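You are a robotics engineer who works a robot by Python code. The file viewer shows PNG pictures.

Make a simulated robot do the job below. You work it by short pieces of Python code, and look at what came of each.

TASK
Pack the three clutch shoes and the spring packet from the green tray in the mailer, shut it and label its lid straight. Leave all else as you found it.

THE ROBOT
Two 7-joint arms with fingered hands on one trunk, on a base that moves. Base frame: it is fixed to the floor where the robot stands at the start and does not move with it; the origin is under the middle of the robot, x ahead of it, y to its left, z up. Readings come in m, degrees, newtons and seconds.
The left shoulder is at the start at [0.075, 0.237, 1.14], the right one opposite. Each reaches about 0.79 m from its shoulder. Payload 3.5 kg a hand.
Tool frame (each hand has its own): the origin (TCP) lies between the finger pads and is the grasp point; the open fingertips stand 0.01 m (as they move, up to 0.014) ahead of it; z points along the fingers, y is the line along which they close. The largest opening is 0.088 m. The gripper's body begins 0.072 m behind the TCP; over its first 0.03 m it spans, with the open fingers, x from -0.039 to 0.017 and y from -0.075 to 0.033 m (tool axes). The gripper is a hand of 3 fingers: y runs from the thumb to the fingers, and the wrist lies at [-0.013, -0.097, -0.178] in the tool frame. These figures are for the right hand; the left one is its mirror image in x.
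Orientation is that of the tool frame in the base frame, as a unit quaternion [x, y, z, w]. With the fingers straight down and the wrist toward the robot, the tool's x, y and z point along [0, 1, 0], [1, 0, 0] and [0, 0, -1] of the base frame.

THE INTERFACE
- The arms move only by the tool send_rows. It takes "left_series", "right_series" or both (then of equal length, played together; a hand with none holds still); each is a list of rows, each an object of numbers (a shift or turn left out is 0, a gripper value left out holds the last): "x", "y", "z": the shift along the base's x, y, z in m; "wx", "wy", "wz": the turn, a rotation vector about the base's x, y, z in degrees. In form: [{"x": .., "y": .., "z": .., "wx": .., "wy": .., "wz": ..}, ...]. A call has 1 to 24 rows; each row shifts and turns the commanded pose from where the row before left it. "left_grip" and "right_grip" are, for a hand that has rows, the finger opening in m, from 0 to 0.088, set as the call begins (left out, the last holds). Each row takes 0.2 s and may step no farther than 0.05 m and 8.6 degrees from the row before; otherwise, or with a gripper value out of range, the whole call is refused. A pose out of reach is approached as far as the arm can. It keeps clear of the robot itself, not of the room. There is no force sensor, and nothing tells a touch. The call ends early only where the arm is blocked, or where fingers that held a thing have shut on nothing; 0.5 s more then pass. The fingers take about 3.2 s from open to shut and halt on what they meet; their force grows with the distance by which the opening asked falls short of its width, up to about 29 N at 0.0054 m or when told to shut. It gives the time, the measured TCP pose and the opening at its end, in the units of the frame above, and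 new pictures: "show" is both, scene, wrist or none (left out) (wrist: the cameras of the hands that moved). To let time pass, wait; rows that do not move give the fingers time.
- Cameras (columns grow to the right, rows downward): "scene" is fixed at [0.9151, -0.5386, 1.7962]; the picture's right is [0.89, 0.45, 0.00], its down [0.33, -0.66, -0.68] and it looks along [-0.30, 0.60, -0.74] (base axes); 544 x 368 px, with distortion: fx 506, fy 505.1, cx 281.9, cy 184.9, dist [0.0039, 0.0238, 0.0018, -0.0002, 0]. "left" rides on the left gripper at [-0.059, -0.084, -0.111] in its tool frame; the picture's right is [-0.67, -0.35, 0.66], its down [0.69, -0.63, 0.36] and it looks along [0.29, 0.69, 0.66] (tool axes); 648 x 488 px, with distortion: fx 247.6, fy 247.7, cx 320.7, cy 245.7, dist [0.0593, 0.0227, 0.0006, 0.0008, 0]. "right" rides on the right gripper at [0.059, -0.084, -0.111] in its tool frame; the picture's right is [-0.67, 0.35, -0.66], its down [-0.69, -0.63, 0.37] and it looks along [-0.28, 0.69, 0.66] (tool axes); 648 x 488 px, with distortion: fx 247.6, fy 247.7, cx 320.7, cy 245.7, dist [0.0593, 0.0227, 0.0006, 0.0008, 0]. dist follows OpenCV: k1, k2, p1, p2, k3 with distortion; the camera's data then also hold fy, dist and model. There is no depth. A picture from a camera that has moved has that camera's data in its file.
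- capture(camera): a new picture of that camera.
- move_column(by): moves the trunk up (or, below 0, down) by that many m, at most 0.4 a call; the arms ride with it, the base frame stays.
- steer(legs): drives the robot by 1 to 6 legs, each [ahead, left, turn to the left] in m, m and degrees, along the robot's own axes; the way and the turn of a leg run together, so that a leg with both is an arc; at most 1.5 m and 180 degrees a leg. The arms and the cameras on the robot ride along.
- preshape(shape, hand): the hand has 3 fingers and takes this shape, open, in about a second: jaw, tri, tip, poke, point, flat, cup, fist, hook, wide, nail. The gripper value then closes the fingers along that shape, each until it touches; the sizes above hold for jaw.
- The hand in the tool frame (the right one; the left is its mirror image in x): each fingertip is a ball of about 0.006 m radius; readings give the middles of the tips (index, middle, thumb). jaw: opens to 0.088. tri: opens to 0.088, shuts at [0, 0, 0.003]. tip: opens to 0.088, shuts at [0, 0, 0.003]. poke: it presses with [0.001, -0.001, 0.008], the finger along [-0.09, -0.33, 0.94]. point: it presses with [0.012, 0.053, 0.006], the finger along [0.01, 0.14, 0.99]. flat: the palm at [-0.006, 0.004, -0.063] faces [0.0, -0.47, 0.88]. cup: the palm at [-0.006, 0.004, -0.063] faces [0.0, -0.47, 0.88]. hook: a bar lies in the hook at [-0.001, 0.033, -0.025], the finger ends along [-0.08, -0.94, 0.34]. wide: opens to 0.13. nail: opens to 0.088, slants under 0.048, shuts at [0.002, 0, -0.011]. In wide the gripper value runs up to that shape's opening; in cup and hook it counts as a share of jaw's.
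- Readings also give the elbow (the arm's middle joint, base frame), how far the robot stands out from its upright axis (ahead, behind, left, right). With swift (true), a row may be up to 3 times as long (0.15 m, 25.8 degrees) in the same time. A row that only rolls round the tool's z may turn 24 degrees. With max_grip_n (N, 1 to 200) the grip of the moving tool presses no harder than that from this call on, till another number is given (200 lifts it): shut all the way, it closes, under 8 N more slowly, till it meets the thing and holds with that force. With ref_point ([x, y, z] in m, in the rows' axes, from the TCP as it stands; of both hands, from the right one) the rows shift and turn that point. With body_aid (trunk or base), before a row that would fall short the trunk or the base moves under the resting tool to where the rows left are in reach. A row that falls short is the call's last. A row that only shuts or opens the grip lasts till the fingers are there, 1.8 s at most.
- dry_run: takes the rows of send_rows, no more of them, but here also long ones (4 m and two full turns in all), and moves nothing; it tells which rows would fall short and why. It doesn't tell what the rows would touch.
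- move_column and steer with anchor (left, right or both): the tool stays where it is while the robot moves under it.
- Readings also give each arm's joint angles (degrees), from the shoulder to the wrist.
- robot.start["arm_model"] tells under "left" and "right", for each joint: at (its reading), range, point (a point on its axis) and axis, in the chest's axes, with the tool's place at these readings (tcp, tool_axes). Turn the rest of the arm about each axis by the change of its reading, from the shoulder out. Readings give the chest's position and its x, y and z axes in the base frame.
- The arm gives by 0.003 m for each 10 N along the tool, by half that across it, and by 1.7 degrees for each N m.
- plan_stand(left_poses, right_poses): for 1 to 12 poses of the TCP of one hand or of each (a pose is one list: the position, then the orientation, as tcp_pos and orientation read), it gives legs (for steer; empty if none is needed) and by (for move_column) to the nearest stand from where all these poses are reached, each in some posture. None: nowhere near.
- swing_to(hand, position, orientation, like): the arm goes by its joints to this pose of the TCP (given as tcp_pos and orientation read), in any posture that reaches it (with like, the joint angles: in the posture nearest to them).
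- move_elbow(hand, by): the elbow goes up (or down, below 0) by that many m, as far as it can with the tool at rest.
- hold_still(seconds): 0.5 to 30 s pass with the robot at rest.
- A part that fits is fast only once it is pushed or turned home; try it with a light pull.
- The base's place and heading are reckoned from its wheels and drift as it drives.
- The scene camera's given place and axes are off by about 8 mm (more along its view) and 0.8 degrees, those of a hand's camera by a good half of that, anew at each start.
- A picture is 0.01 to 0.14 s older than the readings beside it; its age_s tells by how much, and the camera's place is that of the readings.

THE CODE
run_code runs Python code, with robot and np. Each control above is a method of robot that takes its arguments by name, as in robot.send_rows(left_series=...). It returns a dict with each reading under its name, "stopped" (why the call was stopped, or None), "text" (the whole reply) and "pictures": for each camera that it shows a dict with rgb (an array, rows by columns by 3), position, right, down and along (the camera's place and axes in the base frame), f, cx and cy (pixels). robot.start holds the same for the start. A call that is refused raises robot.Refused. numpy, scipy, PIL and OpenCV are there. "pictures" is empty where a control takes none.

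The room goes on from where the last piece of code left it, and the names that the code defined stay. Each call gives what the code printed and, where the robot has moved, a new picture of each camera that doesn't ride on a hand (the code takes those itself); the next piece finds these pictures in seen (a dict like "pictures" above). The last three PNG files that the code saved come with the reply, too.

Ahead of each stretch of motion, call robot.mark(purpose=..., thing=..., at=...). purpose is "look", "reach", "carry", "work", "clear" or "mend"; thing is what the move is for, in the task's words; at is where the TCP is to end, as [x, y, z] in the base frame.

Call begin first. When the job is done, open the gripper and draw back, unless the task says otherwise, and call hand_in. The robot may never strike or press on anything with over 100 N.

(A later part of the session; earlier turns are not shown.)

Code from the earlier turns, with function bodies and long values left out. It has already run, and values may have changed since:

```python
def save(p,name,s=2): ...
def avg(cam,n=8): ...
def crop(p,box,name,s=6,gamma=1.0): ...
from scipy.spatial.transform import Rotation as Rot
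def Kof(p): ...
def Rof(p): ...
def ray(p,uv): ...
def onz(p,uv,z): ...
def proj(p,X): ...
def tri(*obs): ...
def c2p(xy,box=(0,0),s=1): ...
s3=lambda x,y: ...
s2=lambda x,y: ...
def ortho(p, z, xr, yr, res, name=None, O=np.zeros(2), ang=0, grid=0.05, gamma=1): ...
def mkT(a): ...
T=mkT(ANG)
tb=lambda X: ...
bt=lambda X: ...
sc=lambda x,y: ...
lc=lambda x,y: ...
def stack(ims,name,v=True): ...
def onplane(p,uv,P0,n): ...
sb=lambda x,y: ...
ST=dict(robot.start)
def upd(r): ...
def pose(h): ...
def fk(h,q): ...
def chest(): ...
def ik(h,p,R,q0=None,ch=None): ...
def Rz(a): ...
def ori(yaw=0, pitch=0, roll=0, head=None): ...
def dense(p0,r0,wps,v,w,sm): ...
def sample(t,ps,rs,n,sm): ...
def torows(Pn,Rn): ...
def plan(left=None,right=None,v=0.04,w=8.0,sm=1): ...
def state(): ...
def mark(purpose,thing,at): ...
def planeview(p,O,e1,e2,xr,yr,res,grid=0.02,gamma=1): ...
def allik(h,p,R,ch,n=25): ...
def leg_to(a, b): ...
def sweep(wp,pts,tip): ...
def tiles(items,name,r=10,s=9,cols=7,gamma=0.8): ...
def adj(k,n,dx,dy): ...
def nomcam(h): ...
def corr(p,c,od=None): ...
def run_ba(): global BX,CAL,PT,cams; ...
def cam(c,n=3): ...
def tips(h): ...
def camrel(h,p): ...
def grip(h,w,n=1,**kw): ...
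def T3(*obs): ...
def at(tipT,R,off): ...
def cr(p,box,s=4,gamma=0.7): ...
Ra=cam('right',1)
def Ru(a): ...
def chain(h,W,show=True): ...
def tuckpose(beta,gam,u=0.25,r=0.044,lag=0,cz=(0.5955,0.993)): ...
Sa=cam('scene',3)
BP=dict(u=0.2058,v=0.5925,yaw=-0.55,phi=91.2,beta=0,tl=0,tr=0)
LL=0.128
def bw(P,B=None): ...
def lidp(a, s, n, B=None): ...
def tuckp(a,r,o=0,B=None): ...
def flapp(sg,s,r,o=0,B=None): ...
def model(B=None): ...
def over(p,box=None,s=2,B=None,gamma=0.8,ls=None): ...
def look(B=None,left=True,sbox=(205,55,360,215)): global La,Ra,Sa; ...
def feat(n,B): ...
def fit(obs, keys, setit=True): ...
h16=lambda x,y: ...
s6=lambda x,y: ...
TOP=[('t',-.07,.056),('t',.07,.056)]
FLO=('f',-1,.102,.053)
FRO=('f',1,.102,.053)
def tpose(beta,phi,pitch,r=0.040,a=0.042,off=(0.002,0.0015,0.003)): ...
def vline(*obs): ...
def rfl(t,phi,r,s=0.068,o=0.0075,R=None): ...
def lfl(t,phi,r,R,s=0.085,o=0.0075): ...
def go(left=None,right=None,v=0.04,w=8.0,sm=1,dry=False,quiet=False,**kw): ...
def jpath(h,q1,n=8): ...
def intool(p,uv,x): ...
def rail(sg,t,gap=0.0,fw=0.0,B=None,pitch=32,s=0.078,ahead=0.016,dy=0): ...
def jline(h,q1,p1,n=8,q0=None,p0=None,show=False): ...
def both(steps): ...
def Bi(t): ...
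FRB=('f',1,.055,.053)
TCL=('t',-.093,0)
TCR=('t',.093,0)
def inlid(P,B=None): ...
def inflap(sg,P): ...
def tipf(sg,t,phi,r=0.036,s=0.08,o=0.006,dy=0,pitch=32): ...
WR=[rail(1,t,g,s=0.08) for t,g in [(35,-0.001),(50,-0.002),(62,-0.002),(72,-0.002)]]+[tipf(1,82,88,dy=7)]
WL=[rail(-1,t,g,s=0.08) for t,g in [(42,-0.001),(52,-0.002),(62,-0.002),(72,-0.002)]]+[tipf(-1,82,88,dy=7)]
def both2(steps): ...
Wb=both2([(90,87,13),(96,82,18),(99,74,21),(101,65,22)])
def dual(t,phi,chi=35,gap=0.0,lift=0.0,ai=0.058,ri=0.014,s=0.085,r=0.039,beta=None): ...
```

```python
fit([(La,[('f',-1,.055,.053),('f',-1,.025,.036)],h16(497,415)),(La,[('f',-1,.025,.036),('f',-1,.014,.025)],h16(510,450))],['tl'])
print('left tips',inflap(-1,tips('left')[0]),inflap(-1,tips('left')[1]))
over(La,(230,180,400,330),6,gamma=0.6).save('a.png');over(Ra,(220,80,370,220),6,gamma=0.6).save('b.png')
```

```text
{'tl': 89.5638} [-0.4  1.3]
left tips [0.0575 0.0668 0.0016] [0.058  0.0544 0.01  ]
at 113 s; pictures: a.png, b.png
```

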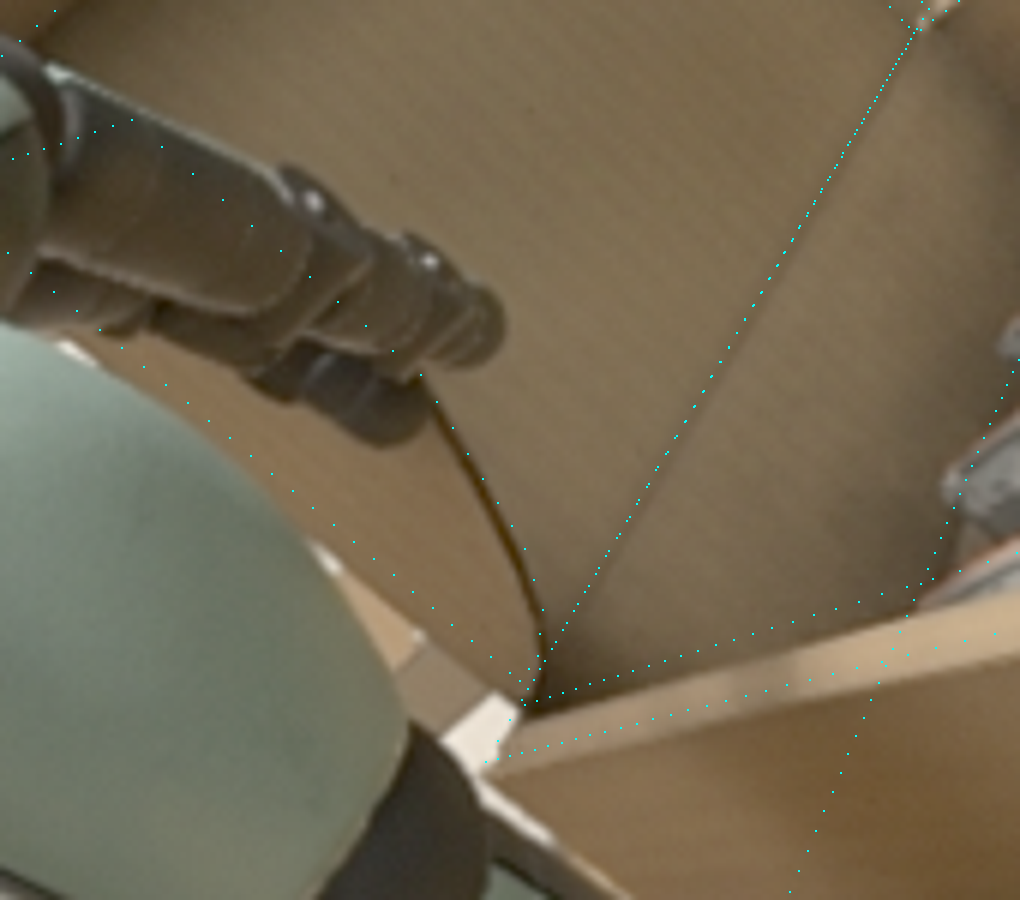

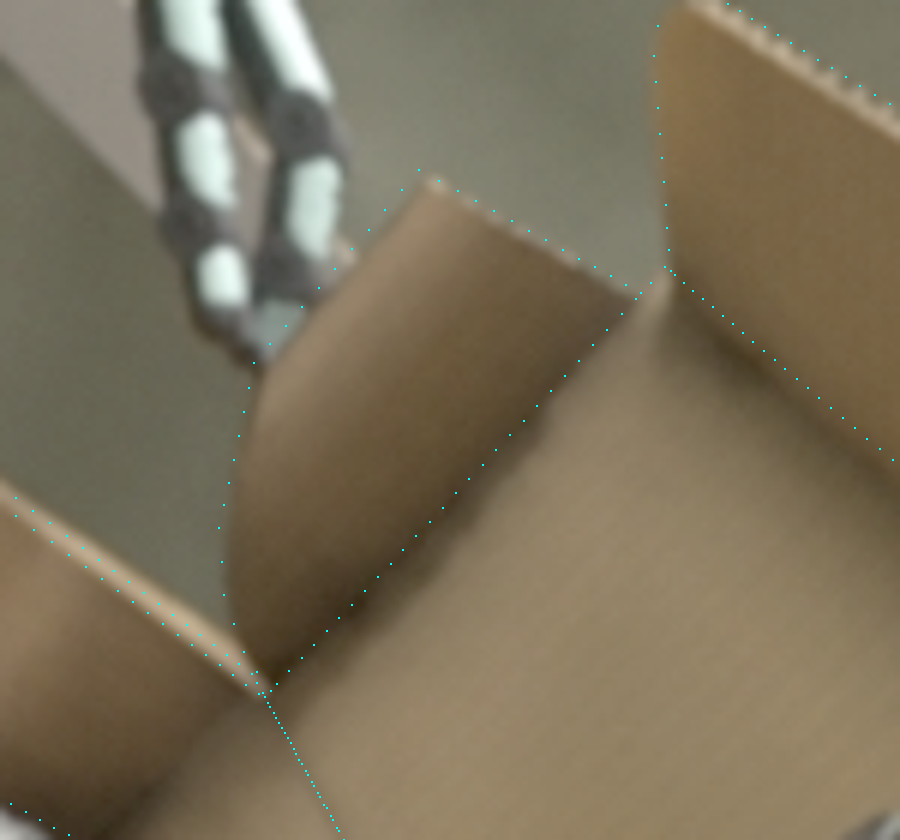

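```python
DD=0.075;JI=np.array([[0.0052,DD/2,0.003],[-0.009,DD/2,0.003]]);JT=np.array([0,-DD/2,0.0025])
def intuck(P,B=None):
    B=B or BP;a,s,n=inlid(P,B);b=np.radians(B['beta']);s-=LL;return np.array([a,s*np.cos(b)+n*np.sin(b),s*np.sin(b)-n*np.cos(b)])
def dual2(phi,r,chi,t=98,ai=0.058,ri=0.012,beta=None,up=0.0):
    B=dict(BP,phi=phi,tr=t,beta=beta or BP['beta']);o=0.009
    for _ in range(4):
        I=tuckp(ai,ri,o,B);dl=inlid(I,B)-inlid(flapp(1,0,r,0.007,B),B);s=dl[1]-np.sqrt(DD**2-dl[0]**2-dl[2]**2);Th=flapp(1,s,r,0.007,B)
        y=(I-Th)/DD;a=mkT(B['yaw'])@[1,0,0];zi=-a+y*(y@a);zi/=np.linalg.norm(zi);zf=np.cross(zi,y);zf*=np.sign(zf[1])
        z=np.cos(np.radians(chi))*zi+np.sin(np.radians(chi))*zf;R=Rot.from_matrix(T@np.array([np.cross(y,z),y,z]).T);p=at(Th,R,JT)
        c=[intuck(bt(p+R.apply(j)),B) for j in JI];o+=0.0072-min(x[2] for x in c)
    dual2.info=(round(s,4),np.round(c,4));return p+[0,0,up],R
d1=dual2(88,0.032,52,up=0.004);print(dual2.info)
d0=(at(flapp(1,dual2.info[0]+0.006,0.037,0.013),d1[1],JT),d1[1])
for f,r_,chi in [(75,0.034,48),(60,0.038,43),(42,0.044,38)]:
    w=dual2(f,r_,chi,beta=66);print(dual2.info,'cam',bt(w[0]+w[1].apply([0.059,-0.084,-0.111])),'wr',bt(w[0]+w[1].apply([-0.013,-0.097,-0.178])))
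WR=[(tb([0.372,0.46,0.955]),ori(25,42)),(d0[0]+tb([0.03,-0.02,0.004]),d0[1]),d0+(0.015,)]
p=bt(pose('left')[0]);WL=[(tb(p+mkT(BP['yaw'])@[-0.007,0.004,0.012]),None),tipf(-1,83,88,r=0.036,s=0.08,o=0.0075,dy=20)]
chain('right',WR)
mark('mend','side flaps and lid of the mailer',d0[0])
upd(robot.preshape(shape='jaw',hand='right'))
go(left=WL,right=WR,right_grip=0.063,v=0.025,w=6)
print(ST['right_opening'],ST['right_fingertips'],[intuck(x) for x in tips('right')[:2]],inflap(1,tips('right')[2]))
BP['tl']=83;look()
```

```text
(np.float64(0.0848), array([[0.0543, 0.0146, 0.0072],
       [0.0637, 0.0063, 0.0137]]))
(np.float64(0.084), array([[0.0544, 0.0152, 0.0072],
       [0.0634, 0.0055, 0.0125]])) cam [0.3352 0.3664 0.9379] wr [0.4252 0.3568 0.9785]
(np.float64(0.0852), array([[0.0547, 0.0156, 0.0072],
       [0.0629, 0.0048, 0.0113]])) cam [0.3408 0.3499 0.9006] wr [0.431  0.3407 0.9408]
(np.float64(0.0876), array([[0.0549, 0.0161, 0.0072],
       [0.0624, 0.0042, 0.0095]])) cam [0.347  0.3397 0.8518] wr [0.4369 0.3305 0.8927]
[0.372 0.46  0.955] [ 39.  78. -80. 134. -34. -56. 129.] err 0.0 elb [0.7  0.2  1.16] wr [0.464 0.292 1.022]
[0.358 0.522 0.99 ] [ 46.  76. -78. 120. -63. -40. 144.] err 0.0 elb [0.69 0.23 1.17] wr [0.486 0.369 1.025]
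[0.328 0.542 0.986] [ 50.  70. -79. 117. -57. -40. 138.] err 0.0 elb [0.67 0.25 1.15] wr [0.456 0.389 1.021]
left tcp(t) [0.0693 0.5347 0.9194] y [0.722 0.451 0.525] z [ 0.444  0.28  -0.851] open 0.0863 q [15.4, 25.5, -10.7, 104.0, 89.1, -62.2, -28.0] elb [-0.178  0.184  0.955]
right tcp(t) [0.3249 0.5427 0.9881] y [-0.468  0.416  0.78 ] z [-0.406  0.683 -0.607] open 0.052 q [49.7, 69.6, -78.7, 118.3, -54.7, -40.8, 135.7] elb [0.671 0.251 1.152]
0.052 [[0.0038, 0.0334, 0.0044], [-0.0093, 0.0333, 0.0027], [-0.0005, -0.0282, 0.0032]] [array([0.0866, 0.0025, 0.0189]), array([ 0.0963, -0.0037,  0.0253])] [0.0997 0.0283 0.0102]
at 117 s; pictures: scene, a.png, c.png, b.png
```

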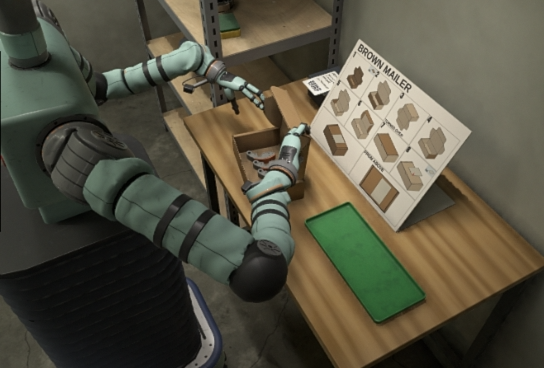

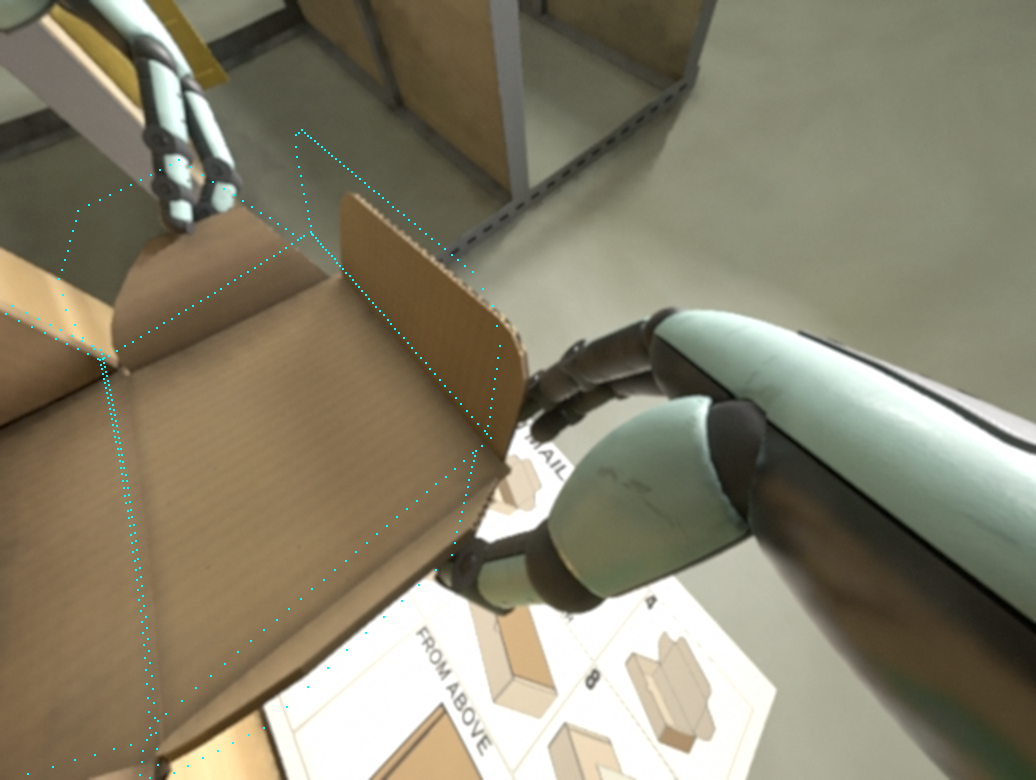

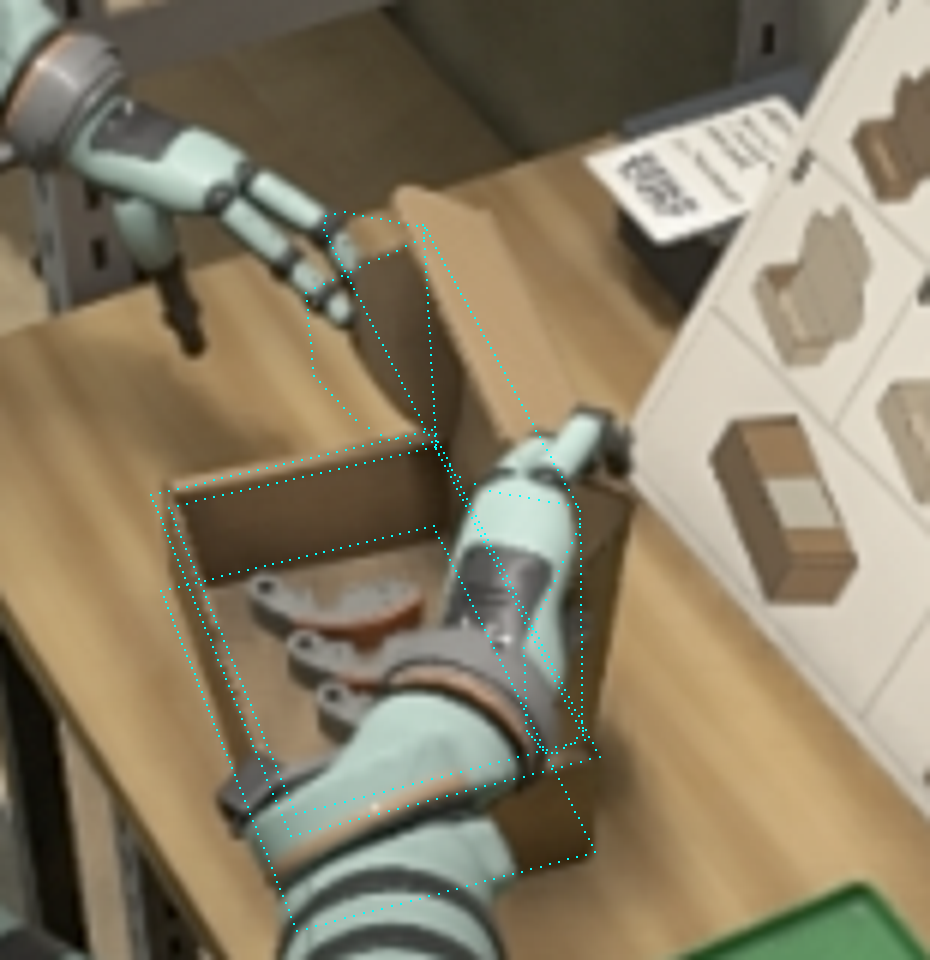

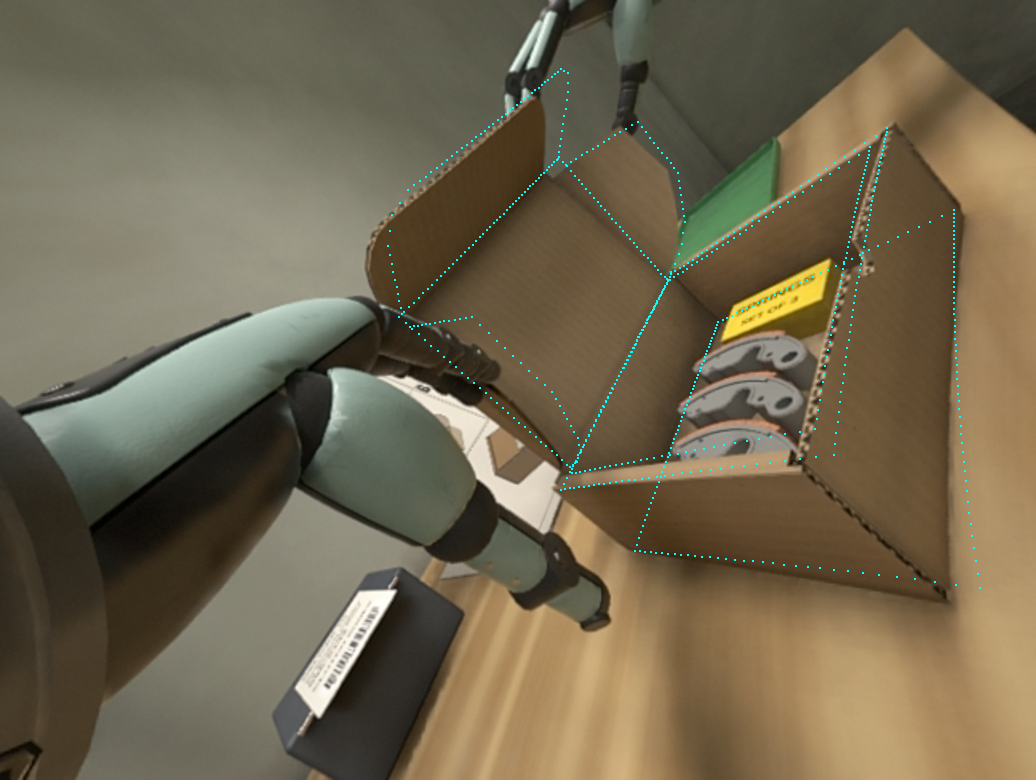

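```python
BP.update(phi=98,tl=70)
fit([(Sa,'FLt',s6(163,486)),(Sa,'BRb',s6(595,850)),(Sa,TCR,s6(633,487)),(Sa,TCL,s6(488,212)),
(Ra,TCL,h16(345,272)),(Ra,TCR,h16(503,462)),(Ra,FLO,h16(236,199)),(Ra,TOP,h16(430,255)),(Ra,FRB,h16(302,675)),
(La,TCR,h16(546,172)),(La,FRO,h16(628,128)),(La,FRB,h16(668,175)),(La,'FLb',h16(946,600)),(La,'FLt',h16(800,474)),(La,'FRt',h16(893,122)),(La,'FRb',h16(965,211)),(La,TOP,h16(460,157))],['u','v','yaw','phi','beta','tr','tl'])
print('left tips',inflap(-1,tips('left')[0]),inflap(-1,tips('left')[1]),ST['left_fingertips'])
print([intuck(x) for x in tips('right')[:2]],inflap(1,tips('right')[2]))
print(robot.capture(camera='left')['text'])
```

```text
{'u': 0.2198, 'v': 0.5719, 'yaw': -12.513, 'phi': 98.2934, 'beta': 61.7651, 'tr': 49.4342, 'tl': 71.0691} [-0.2 -0.4 -1.2  0.8 -0.9  2.1  0.3  1.1 -3.6  0.5 -2.6 -2.2  1.6  0.2  0.9 -2.1  0.6 -0.9  4.7 -6.1  1.7 -0.5 -1.9 -1.1 -0.1  2.  -0.8  1.4  2.6
 -0.9 -0.3 -1.5]
left tips [ 0.0721  0.0537 -0.0099] [0.0718 0.0453 0.0031] [[-0.0063, 0.0499, 0.0017], [0.009, 0.0502, 0.0043], [0.0, -0.0502, 0.0013]]
[array([0.0858, 0.023 , 0.0069]), array([0.0951, 0.0176, 0.0146])] [0.0965 0.0378 0.0037]
taken
at 117 s; pictures: none, as the robot has not moved
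```

```python
BP.update(phi=90,tl=47,tr=46)
WL=[tipf(-1,80,90,r=0.07,s=0.078,o=0.004,dy=17),tipf(-1,45,90,r=0.068,s=0.08,o=0.012,dy=10),rail(-1,46,0.004,s=0.08,dy=5,ahead=0.019)]
print([bt(w[0]) for w in WL])
mark('mend','left side flap of the mailer',WL[-1][0])
p=bt(pose('right')[0])
go(left=WL,right=[(tb(p+[0.002,0,0]),None)],right_grip=0.066,v=0.016,w=5)
print(ST['right_opening'],ST['right_fingertips'],[intuck(x) for x in tips('right')[:2]],inflap(1,tips('right')[2]))
print('left tips',inflap(-1,tips('left')[0]),inflap(-1,tips('left')[1]));look()
```

```text
[array([0.0575, 0.5114, 0.9183]), array([0.0267, 0.5436, 0.9203]), array([0.0489, 0.5606, 0.9203])]
left tcp(t) [0.0493 0.5592 0.9199] y [0.604 0.592 0.533] z [ 0.38   0.373 -0.846] open 0.0852 q [13.8, 21.8, -7.6, 105.6, 74.3, -57.4, -19.3] elb [-0.161  0.176  0.947]
right tcp(t) [0.3286 0.5411 0.9877] y [-0.468  0.416  0.78 ] z [-0.406  0.683 -0.607] open 0.0632 q [49.3, 70.1, -78.5, 118.6, -55.4, -40.8, 136.2] elb [0.673 0.252 1.153]
0.0632 [[0.0053, 0.0382, 0.0038], [-0.0089, 0.0389, 0.0026], [0.0002, -0.0389, 0.0024]] [array([0.0866, 0.0072, 0.0204]), array([ 0.0959, -0.0002,  0.0283])] [0.0909 0.0382 0.0149]
left tips [0.0792 0.0382 0.0189] [0.0791 0.0408 0.0327]
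at 119 s; pictures: scene, a.png, c.png, b.png
```

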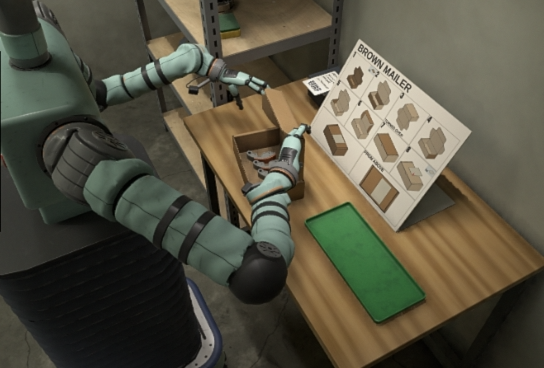

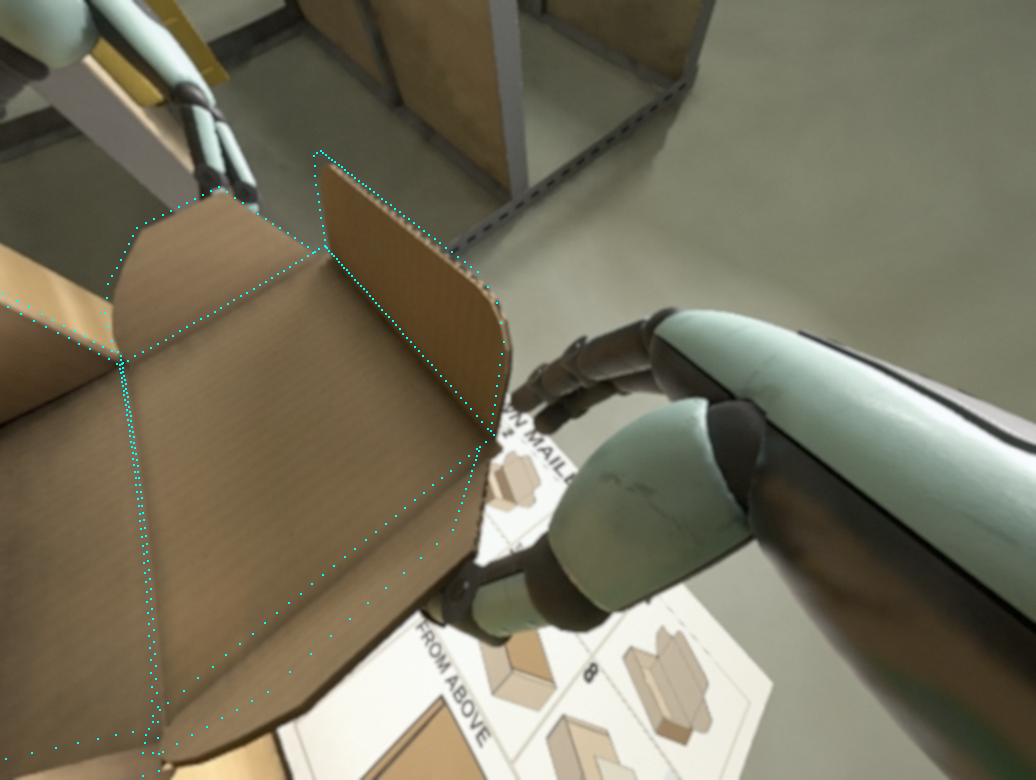

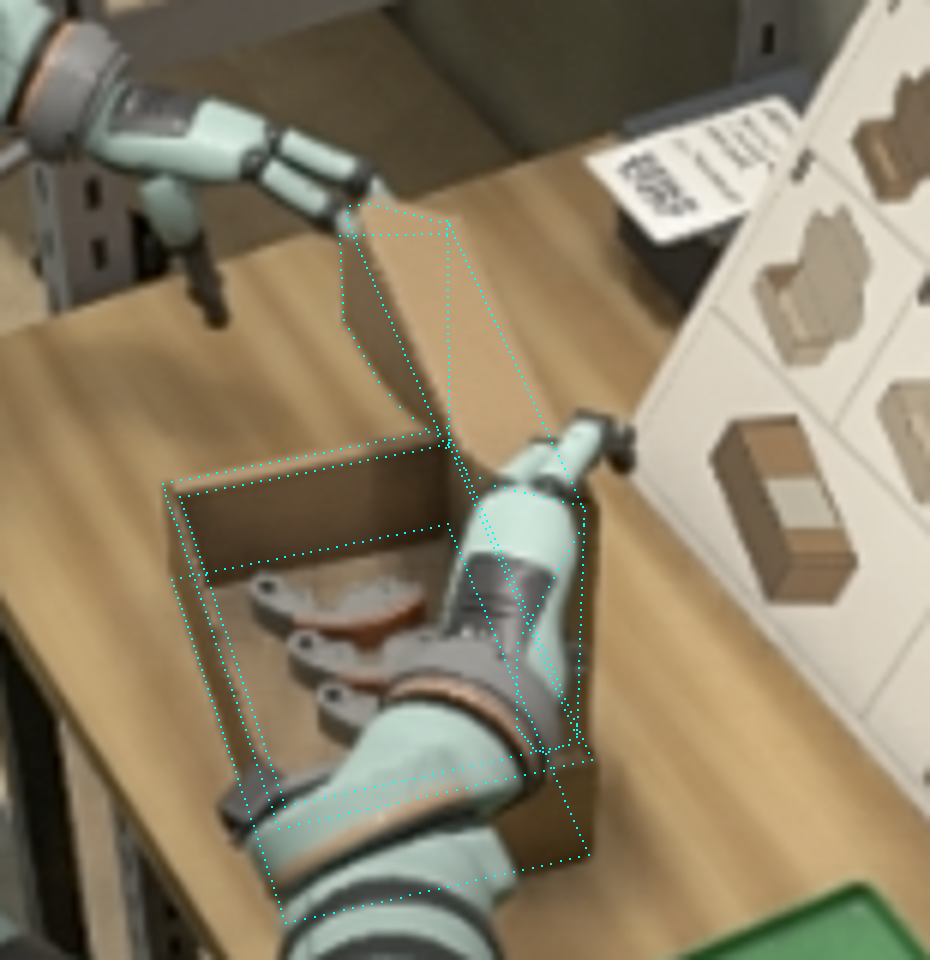

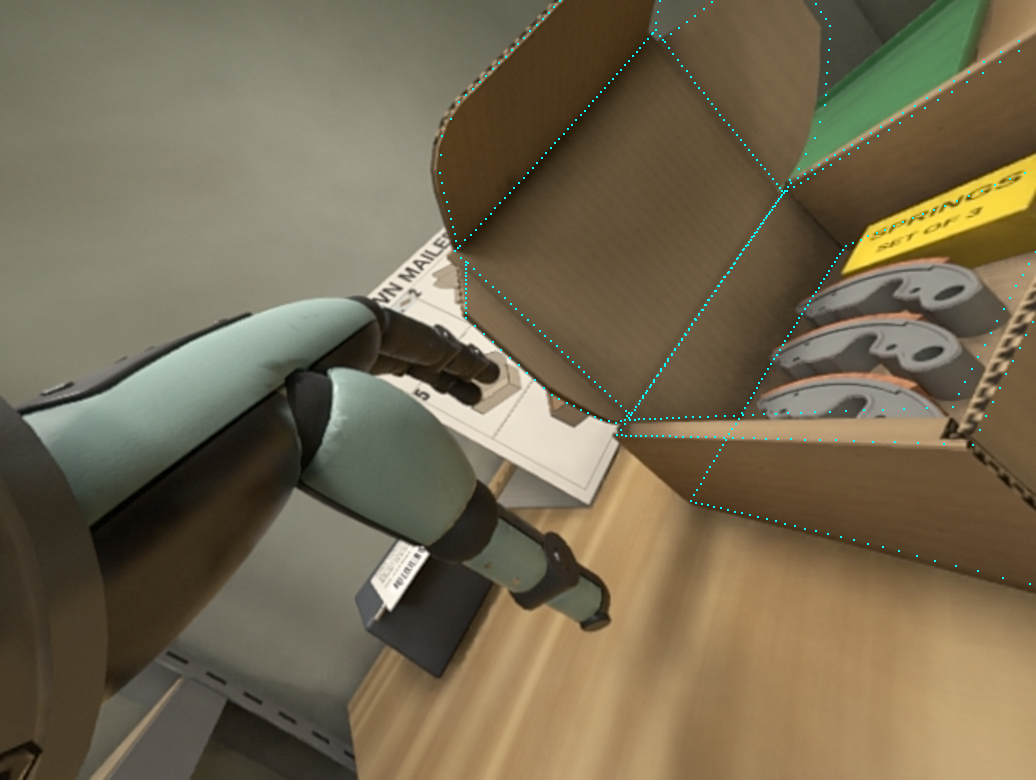

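```python
def plan(left=None,right=None,v=0.04,w=8.0,sm=1):
    D={h:list(dense(*pose(h),wp,v,w,sm)) for h,wp in (('left',left),('right',right)) if wp}
    if left and right and len(left)==len(right):
        t=np.r_[0,np.cumsum(np.maximum(np.diff(D['left'][0]),np.diff(D['right'][0])))];D['left'][0]=D['right'][0]=t
    n=max(1,int(np.ceil(max(d[0][-1] for d in D.values())-1e-6)))
    return {h+'_series':torows(*sample(*d,n,sm)) for h,d in D.items()}
BP.update(u=0.2208,yaw=-12.2,v=0.5725,phi=90.5,tr=44)
DD=0.077;JI=np.array(ST['right_fingertips'][:2]);JT=np.array(ST['right_fingertips'][2])
d1=dual2(90,0.032,52);s1=dual2.info[0];print(dual2.info)
WR=[(at(flapp(1,s1+up,r_,0.007,dict(BP,tr=t,phi=90)),d1[1],JT),d1[1]) for t,r_,up in [(46,0.037,0.006),(60,0.036,0.005),(74,0.035,0.004),(87,0.033,0.002)]]+[dual2(88,0.032,52),dual2(79,0.033,49,beta=63),dual2(70,0.035,47,beta=64)]
WL=[rail(-1,47,0,s=0.08,dy=5,ahead=0.017),rail(-1,60,-0.001,s=0.08,dy=5,ahead=0.017),tipf(-1,74,90,r=0.035,dy=6),tipf(-1,87,90,r=0.034,dy=11)]+[tipf(-1,98,f,r=0.033,dy=19) for f in (88,79,70)]
mark('work','side flaps and lid of the mailer',dual2(42,0.044,38)[0])
go(left=WL,right=WR,v=0.008,w=4)
BP.update(tl=98,tr=98,phi=70,beta=64)
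def rep(): print('R',[intuck(x) for x in tips('right')[:2]],inflap(1,tips('right')[2]),'L',inflap(-1,tips('left')[0]),inflap(-1,tips('left')[1]))
rep();look()
```

```text
(np.float64(0.0822), array([[0.0538, 0.0138, 0.0072],
       [0.0636, 0.0066, 0.0146]]))
left tcp(t) [0.0745 0.5196 0.9043] y [0.725 0.435 0.534] z [ 0.46   0.273 -0.845] open 0.0837 q [12.9, 24.9, -11.5, 104.5, 90.2, -61.4, -31.5] elb [-0.174  0.168  0.947]
right tcp(t) [0.2845 0.4993 0.9626] y [-0.485  0.189  0.854] z [-0.433  0.796 -0.423] open 0.0665 q [42.1, 60.8, -81.8, 116.8, -70.0, -55.2, 134.7] elb [0.649 0.251 1.097]
R [array([0.052 , 0.0137, 0.0068]), array([0.0617, 0.0042, 0.0118])] [0.0788 0.0352 0.0048] L [0.0749 0.0373 0.0126] [0.0754 0.0198 0.0133]
at 122 s; pictures: scene, a.png, c.png, b.png
```

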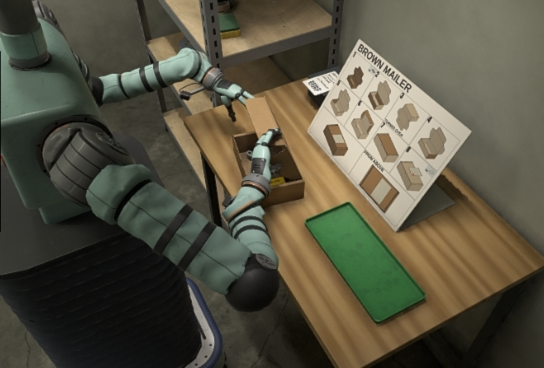

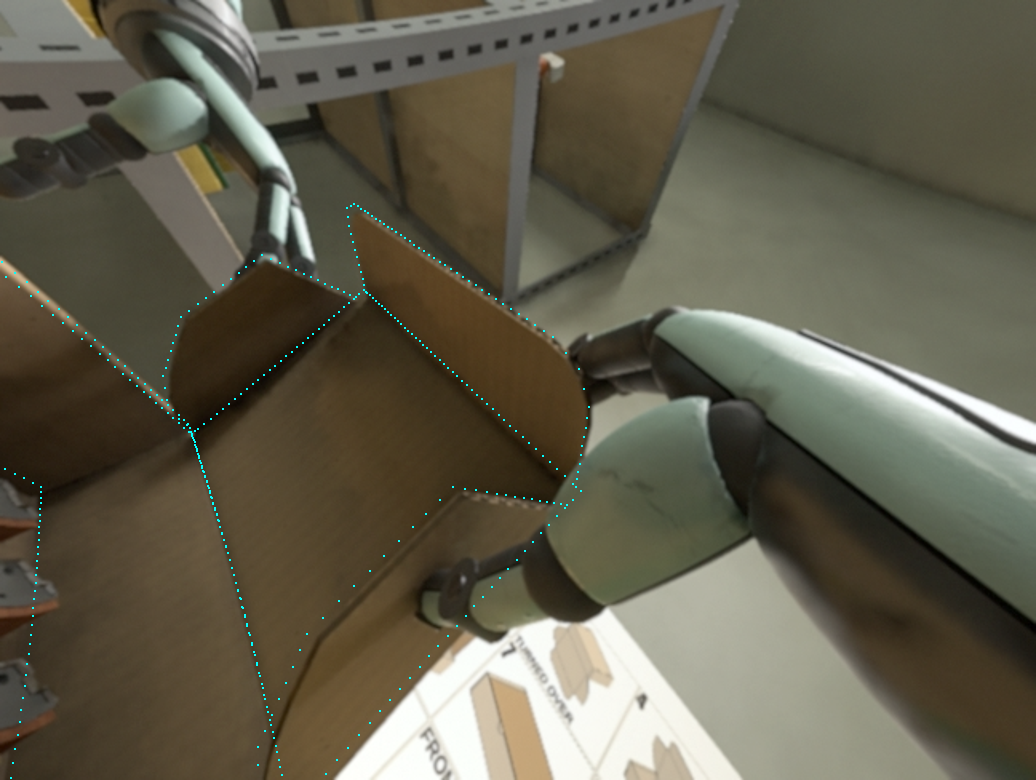

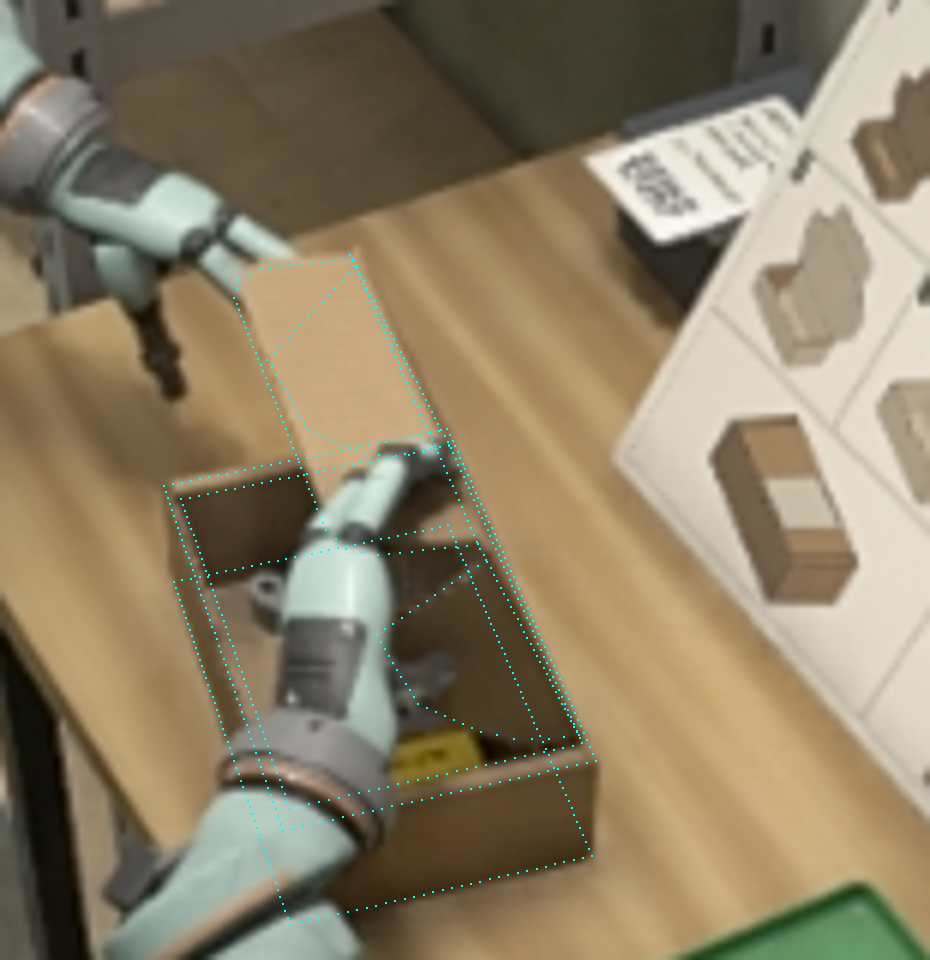

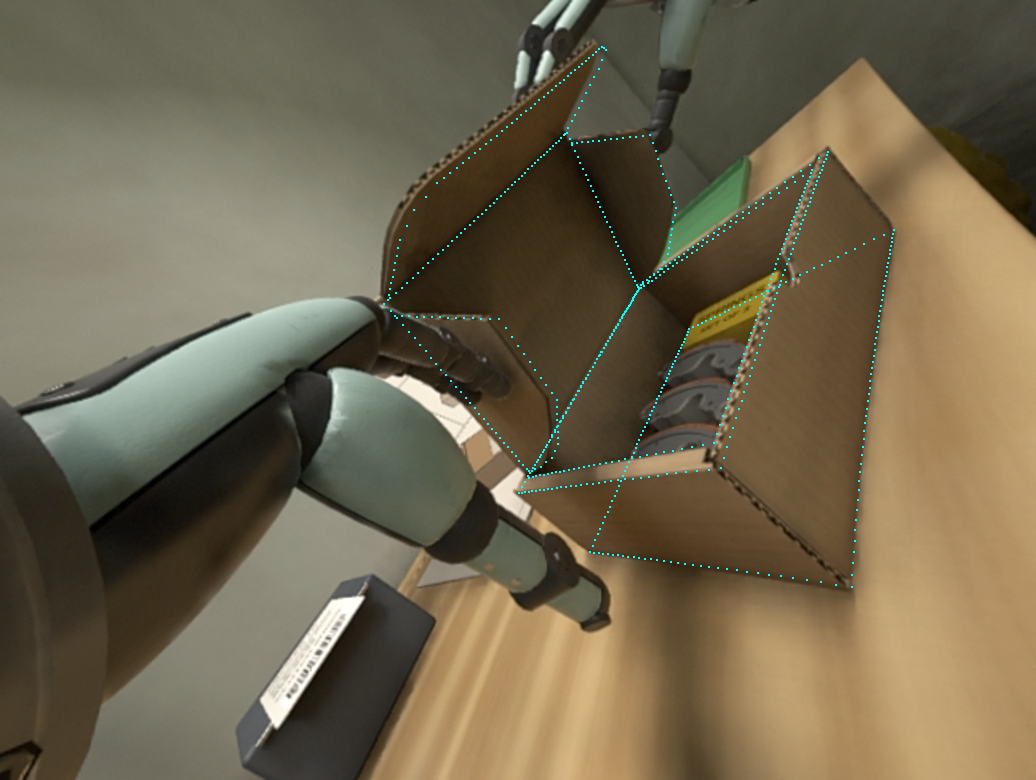

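```python
print(ST['left_fingertips'])
WR=[dual2(f,r_,chi,t=100,beta=b) for f,r_,chi,b in [(65,0.036,45,64),(57,0.038,43,64),(49,0.040,40,64),(41,0.042,37,64)]]
WL=[tipf(-1,102,f,r=0.032,s=s,dy=21) for f,s in ((65,0.08),(57,0.081),(49,0.082),(41,0.083))]
w=WR[-1];print('cam',bt(w[0]+w[1].apply([0.059,-0.084,-0.111])),'wr',bt(w[0]+w[1].apply([-0.013,-0.097,-0.178])),'Lthumb',bt(WL[-1][0]+WL[-1][1].apply([0,-0.05,0])))
go(left=WL,right=WR,v=0.008,w=4)
BP.update(tl=99,tr=98,phi=41,beta=64)
rep();print(ST['left_fingertips']);look()
```

```text
[[-0.0048, 0.0394, 0.0038], [0.009, 0.0501, 0.003], [0.0, -0.0502, 0.0013]]
cam [0.3405 0.3445 0.8416] wr [0.4308 0.3312 0.8804] Lthumb [0.0337 0.4745 0.8437]
left tcp(t) [0.0705 0.4953 0.8703] y [0.744 0.409 0.529] z [ 0.465  0.253 -0.849] open 0.0831 q [8.5, 24.6, -12.1, 103.0, 93.7, -60.7, -39.8] elb [-0.177  0.145  0.943]
right tcp(t) [0.2769 0.4544 0.9208] y [-0.522 -0.141  0.841] z [-0.535  0.822 -0.195] open 0.0619 q [38.1, 54.7, -88.3, 103.5, -95.9, -69.4, 146.9] elb [0.636 0.243 1.065]
R [array([0.0563, 0.0165, 0.0074]), array([0.0654, 0.0043, 0.0094])] [0.0861 0.0403 0.0054] L [0.0808 0.0395 0.0112] [0.0731 0.0233 0.0115]
[[-0.0051, 0.0391, 0.0044], [0.009, 0.0501, 0.003], [0.0, -0.0502, 0.0013]]
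at 124 s; pictures: scene, a.png, c.png, b.png
```

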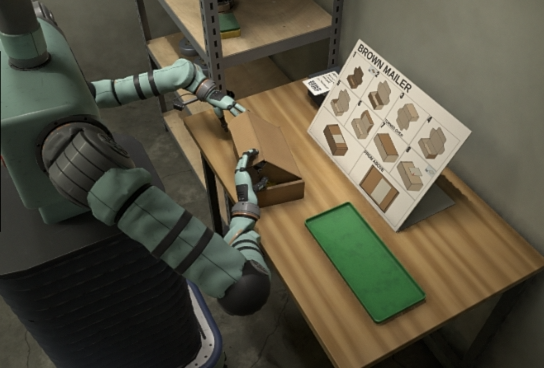

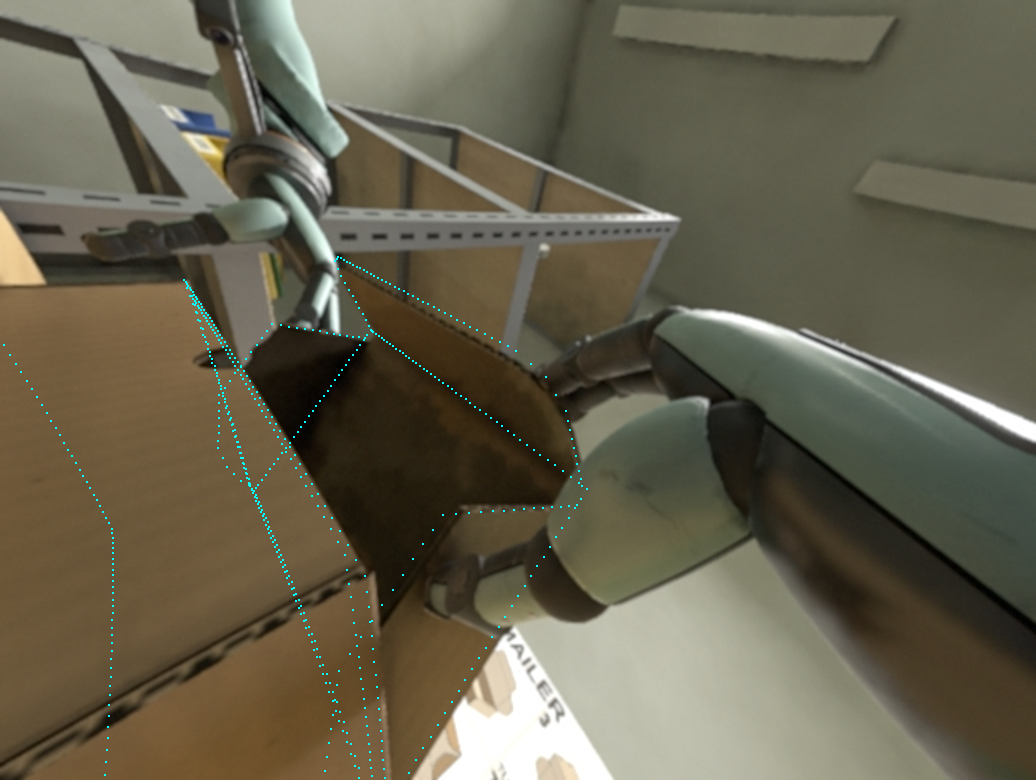

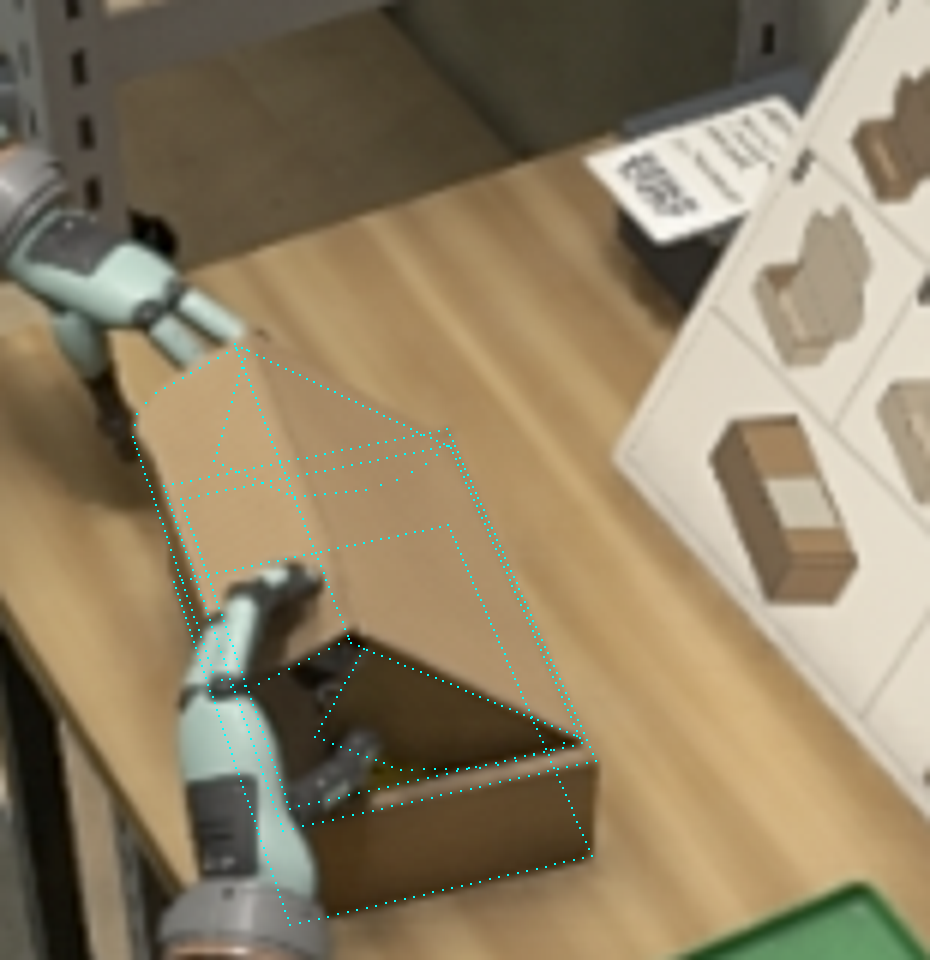

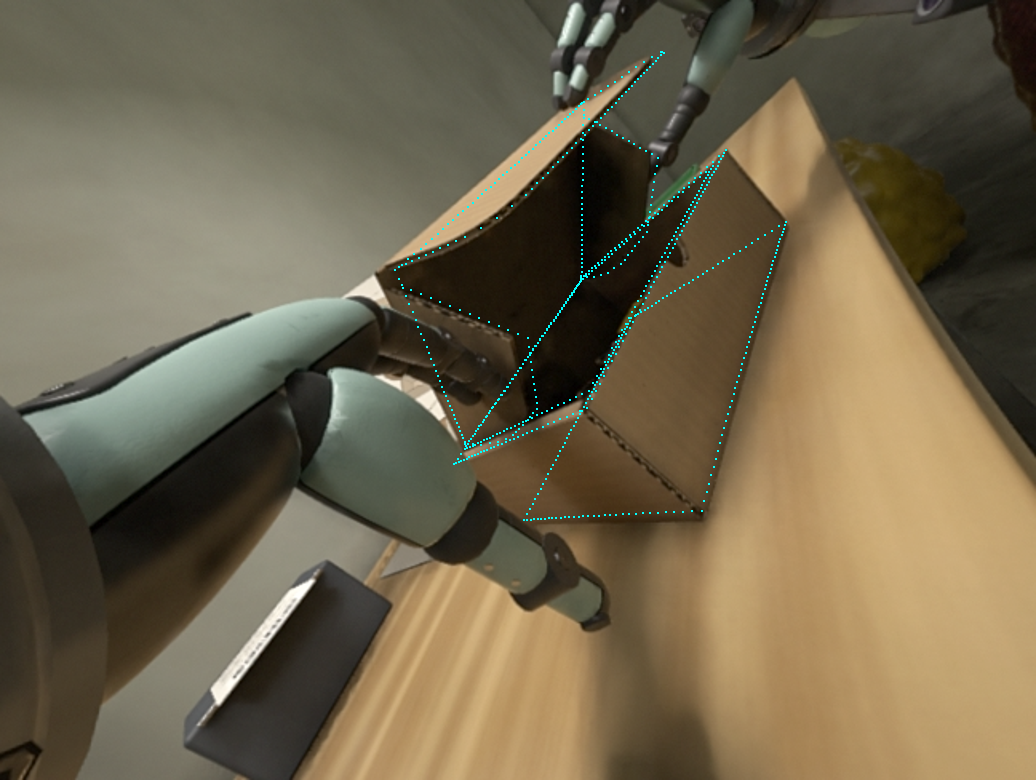

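```python
fit([(La,('l',-.098,LL),h16(377,273)),(La,FLO,h16(514,335)),(La,TOP,h16(560,155)),(La,FRO,h16(651,151)),(Ra,FRO,h16(461,506)),(Ra,TOP,h16(450,325)),(Ra,TCL,h16(375,333)),(Sa,TCR,s6(352,630)),
 (La,'FLb',h16(703,520)),(La,'FRb',h16(787,224)),(Sa,'BRb',s6(593,853)),(Sa,'BRt',s6(598,760)),(Ra,'FRt',h16(368,580))],['u','v','yaw','phi','beta','tr','tl'])
rep()
stack([cr(La,(240,160,400,320),4.5,0.5),cr(Ra,(200,300,380,480),4,0.5)],'d.png',False)
def onlid(h,phi,R,a,s,gap=0.0):
    B=dict(BP,phi=phi);tp=np.array(ST[h+'_fingertips'][:2]);p=at(lidp(a,s,-0.0075,B),R,tp[0])
    c=max(inlid(bt(p+R.apply(t)),B)[2] for t in tp)
    return at(lidp(a,s,-0.0075-(c+0.0075)-gap,B),R,tp[0]),R
RLp=ori(BP['yaw']-55,30);f0=BP['phi']
p=bt(pose('left')[0]);M=mkT(BP['yaw'])
WL=[(tb(p+M@[-0.02,0,0.012]),None,0.012),onlid('left',f0,RLp,-0.125,0.108,0.012),onlid('left',f0,RLp,-0.055,0.112,0.012),onlid('left',f0,RLp,-0.05,0.112,0.0)+(0.005,)]
print([bt(w[0]) for w in WL])
mark('reach','lid of the mailer',WL[-1][0])
go(left=WL,v=0.025)
print([inlid(x) for x in tips('left')]);look()
```

```text
{'u': 0.22, 'v': 0.5723, 'yaw': -11.9581, 'phi': 43.8155, 'beta': 69.6866, 'tr': 97.4141, 'tl': 95.6143} [ 1.2 -1.8 -0.2 -0.1  0.4 -0.6  0.7 -0.9  2.9 -0.4  2.4  0.8  1.1 -0.5  0.2 -5.9 -1.2 -1.5 -0.2  0.2 -0.4 -0.2 -2.2 -3.1]
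R [array([0.0566, 0.0218, 0.0058]), array([0.0657, 0.0096, 0.0072])] [0.084  0.0445 0.0059] L [0.0782 0.0435 0.0089] [0.0712 0.027  0.0099]
[array([0.0509, 0.4995, 0.8823]), array([0.0492, 0.5257, 0.9381]), array([0.1171, 0.5084, 0.9409]), array([0.1202, 0.4993, 0.9322])]
left tcp(t) [0.1208 0.4986 0.9306] y [0.799 0.337 0.498] z [ 0.456  0.2   -0.867] open 0.0852 q [18.2, 26.0, -17.7, 109.1, 88.8, -65.8, -22.5] elb [-0.174  0.2    0.958]
right tcp(t) [0.277  0.4539 0.921 ] y [-0.522 -0.141  0.841] z [-0.535  0.822 -0.195] open 0.0599 q [38.1, 54.8, -88.3, 103.7, -95.8, -69.3, 146.7] elb [0.636 0.243 1.069]
[array([-0.0428,  0.1125, -0.0136]), array([-0.0501,  0.1039, -0.0223]), array([-0.117 ,  0.1118,  0.0526])]
at 127 s; pictures: scene, a.png, c.png, b.png
```

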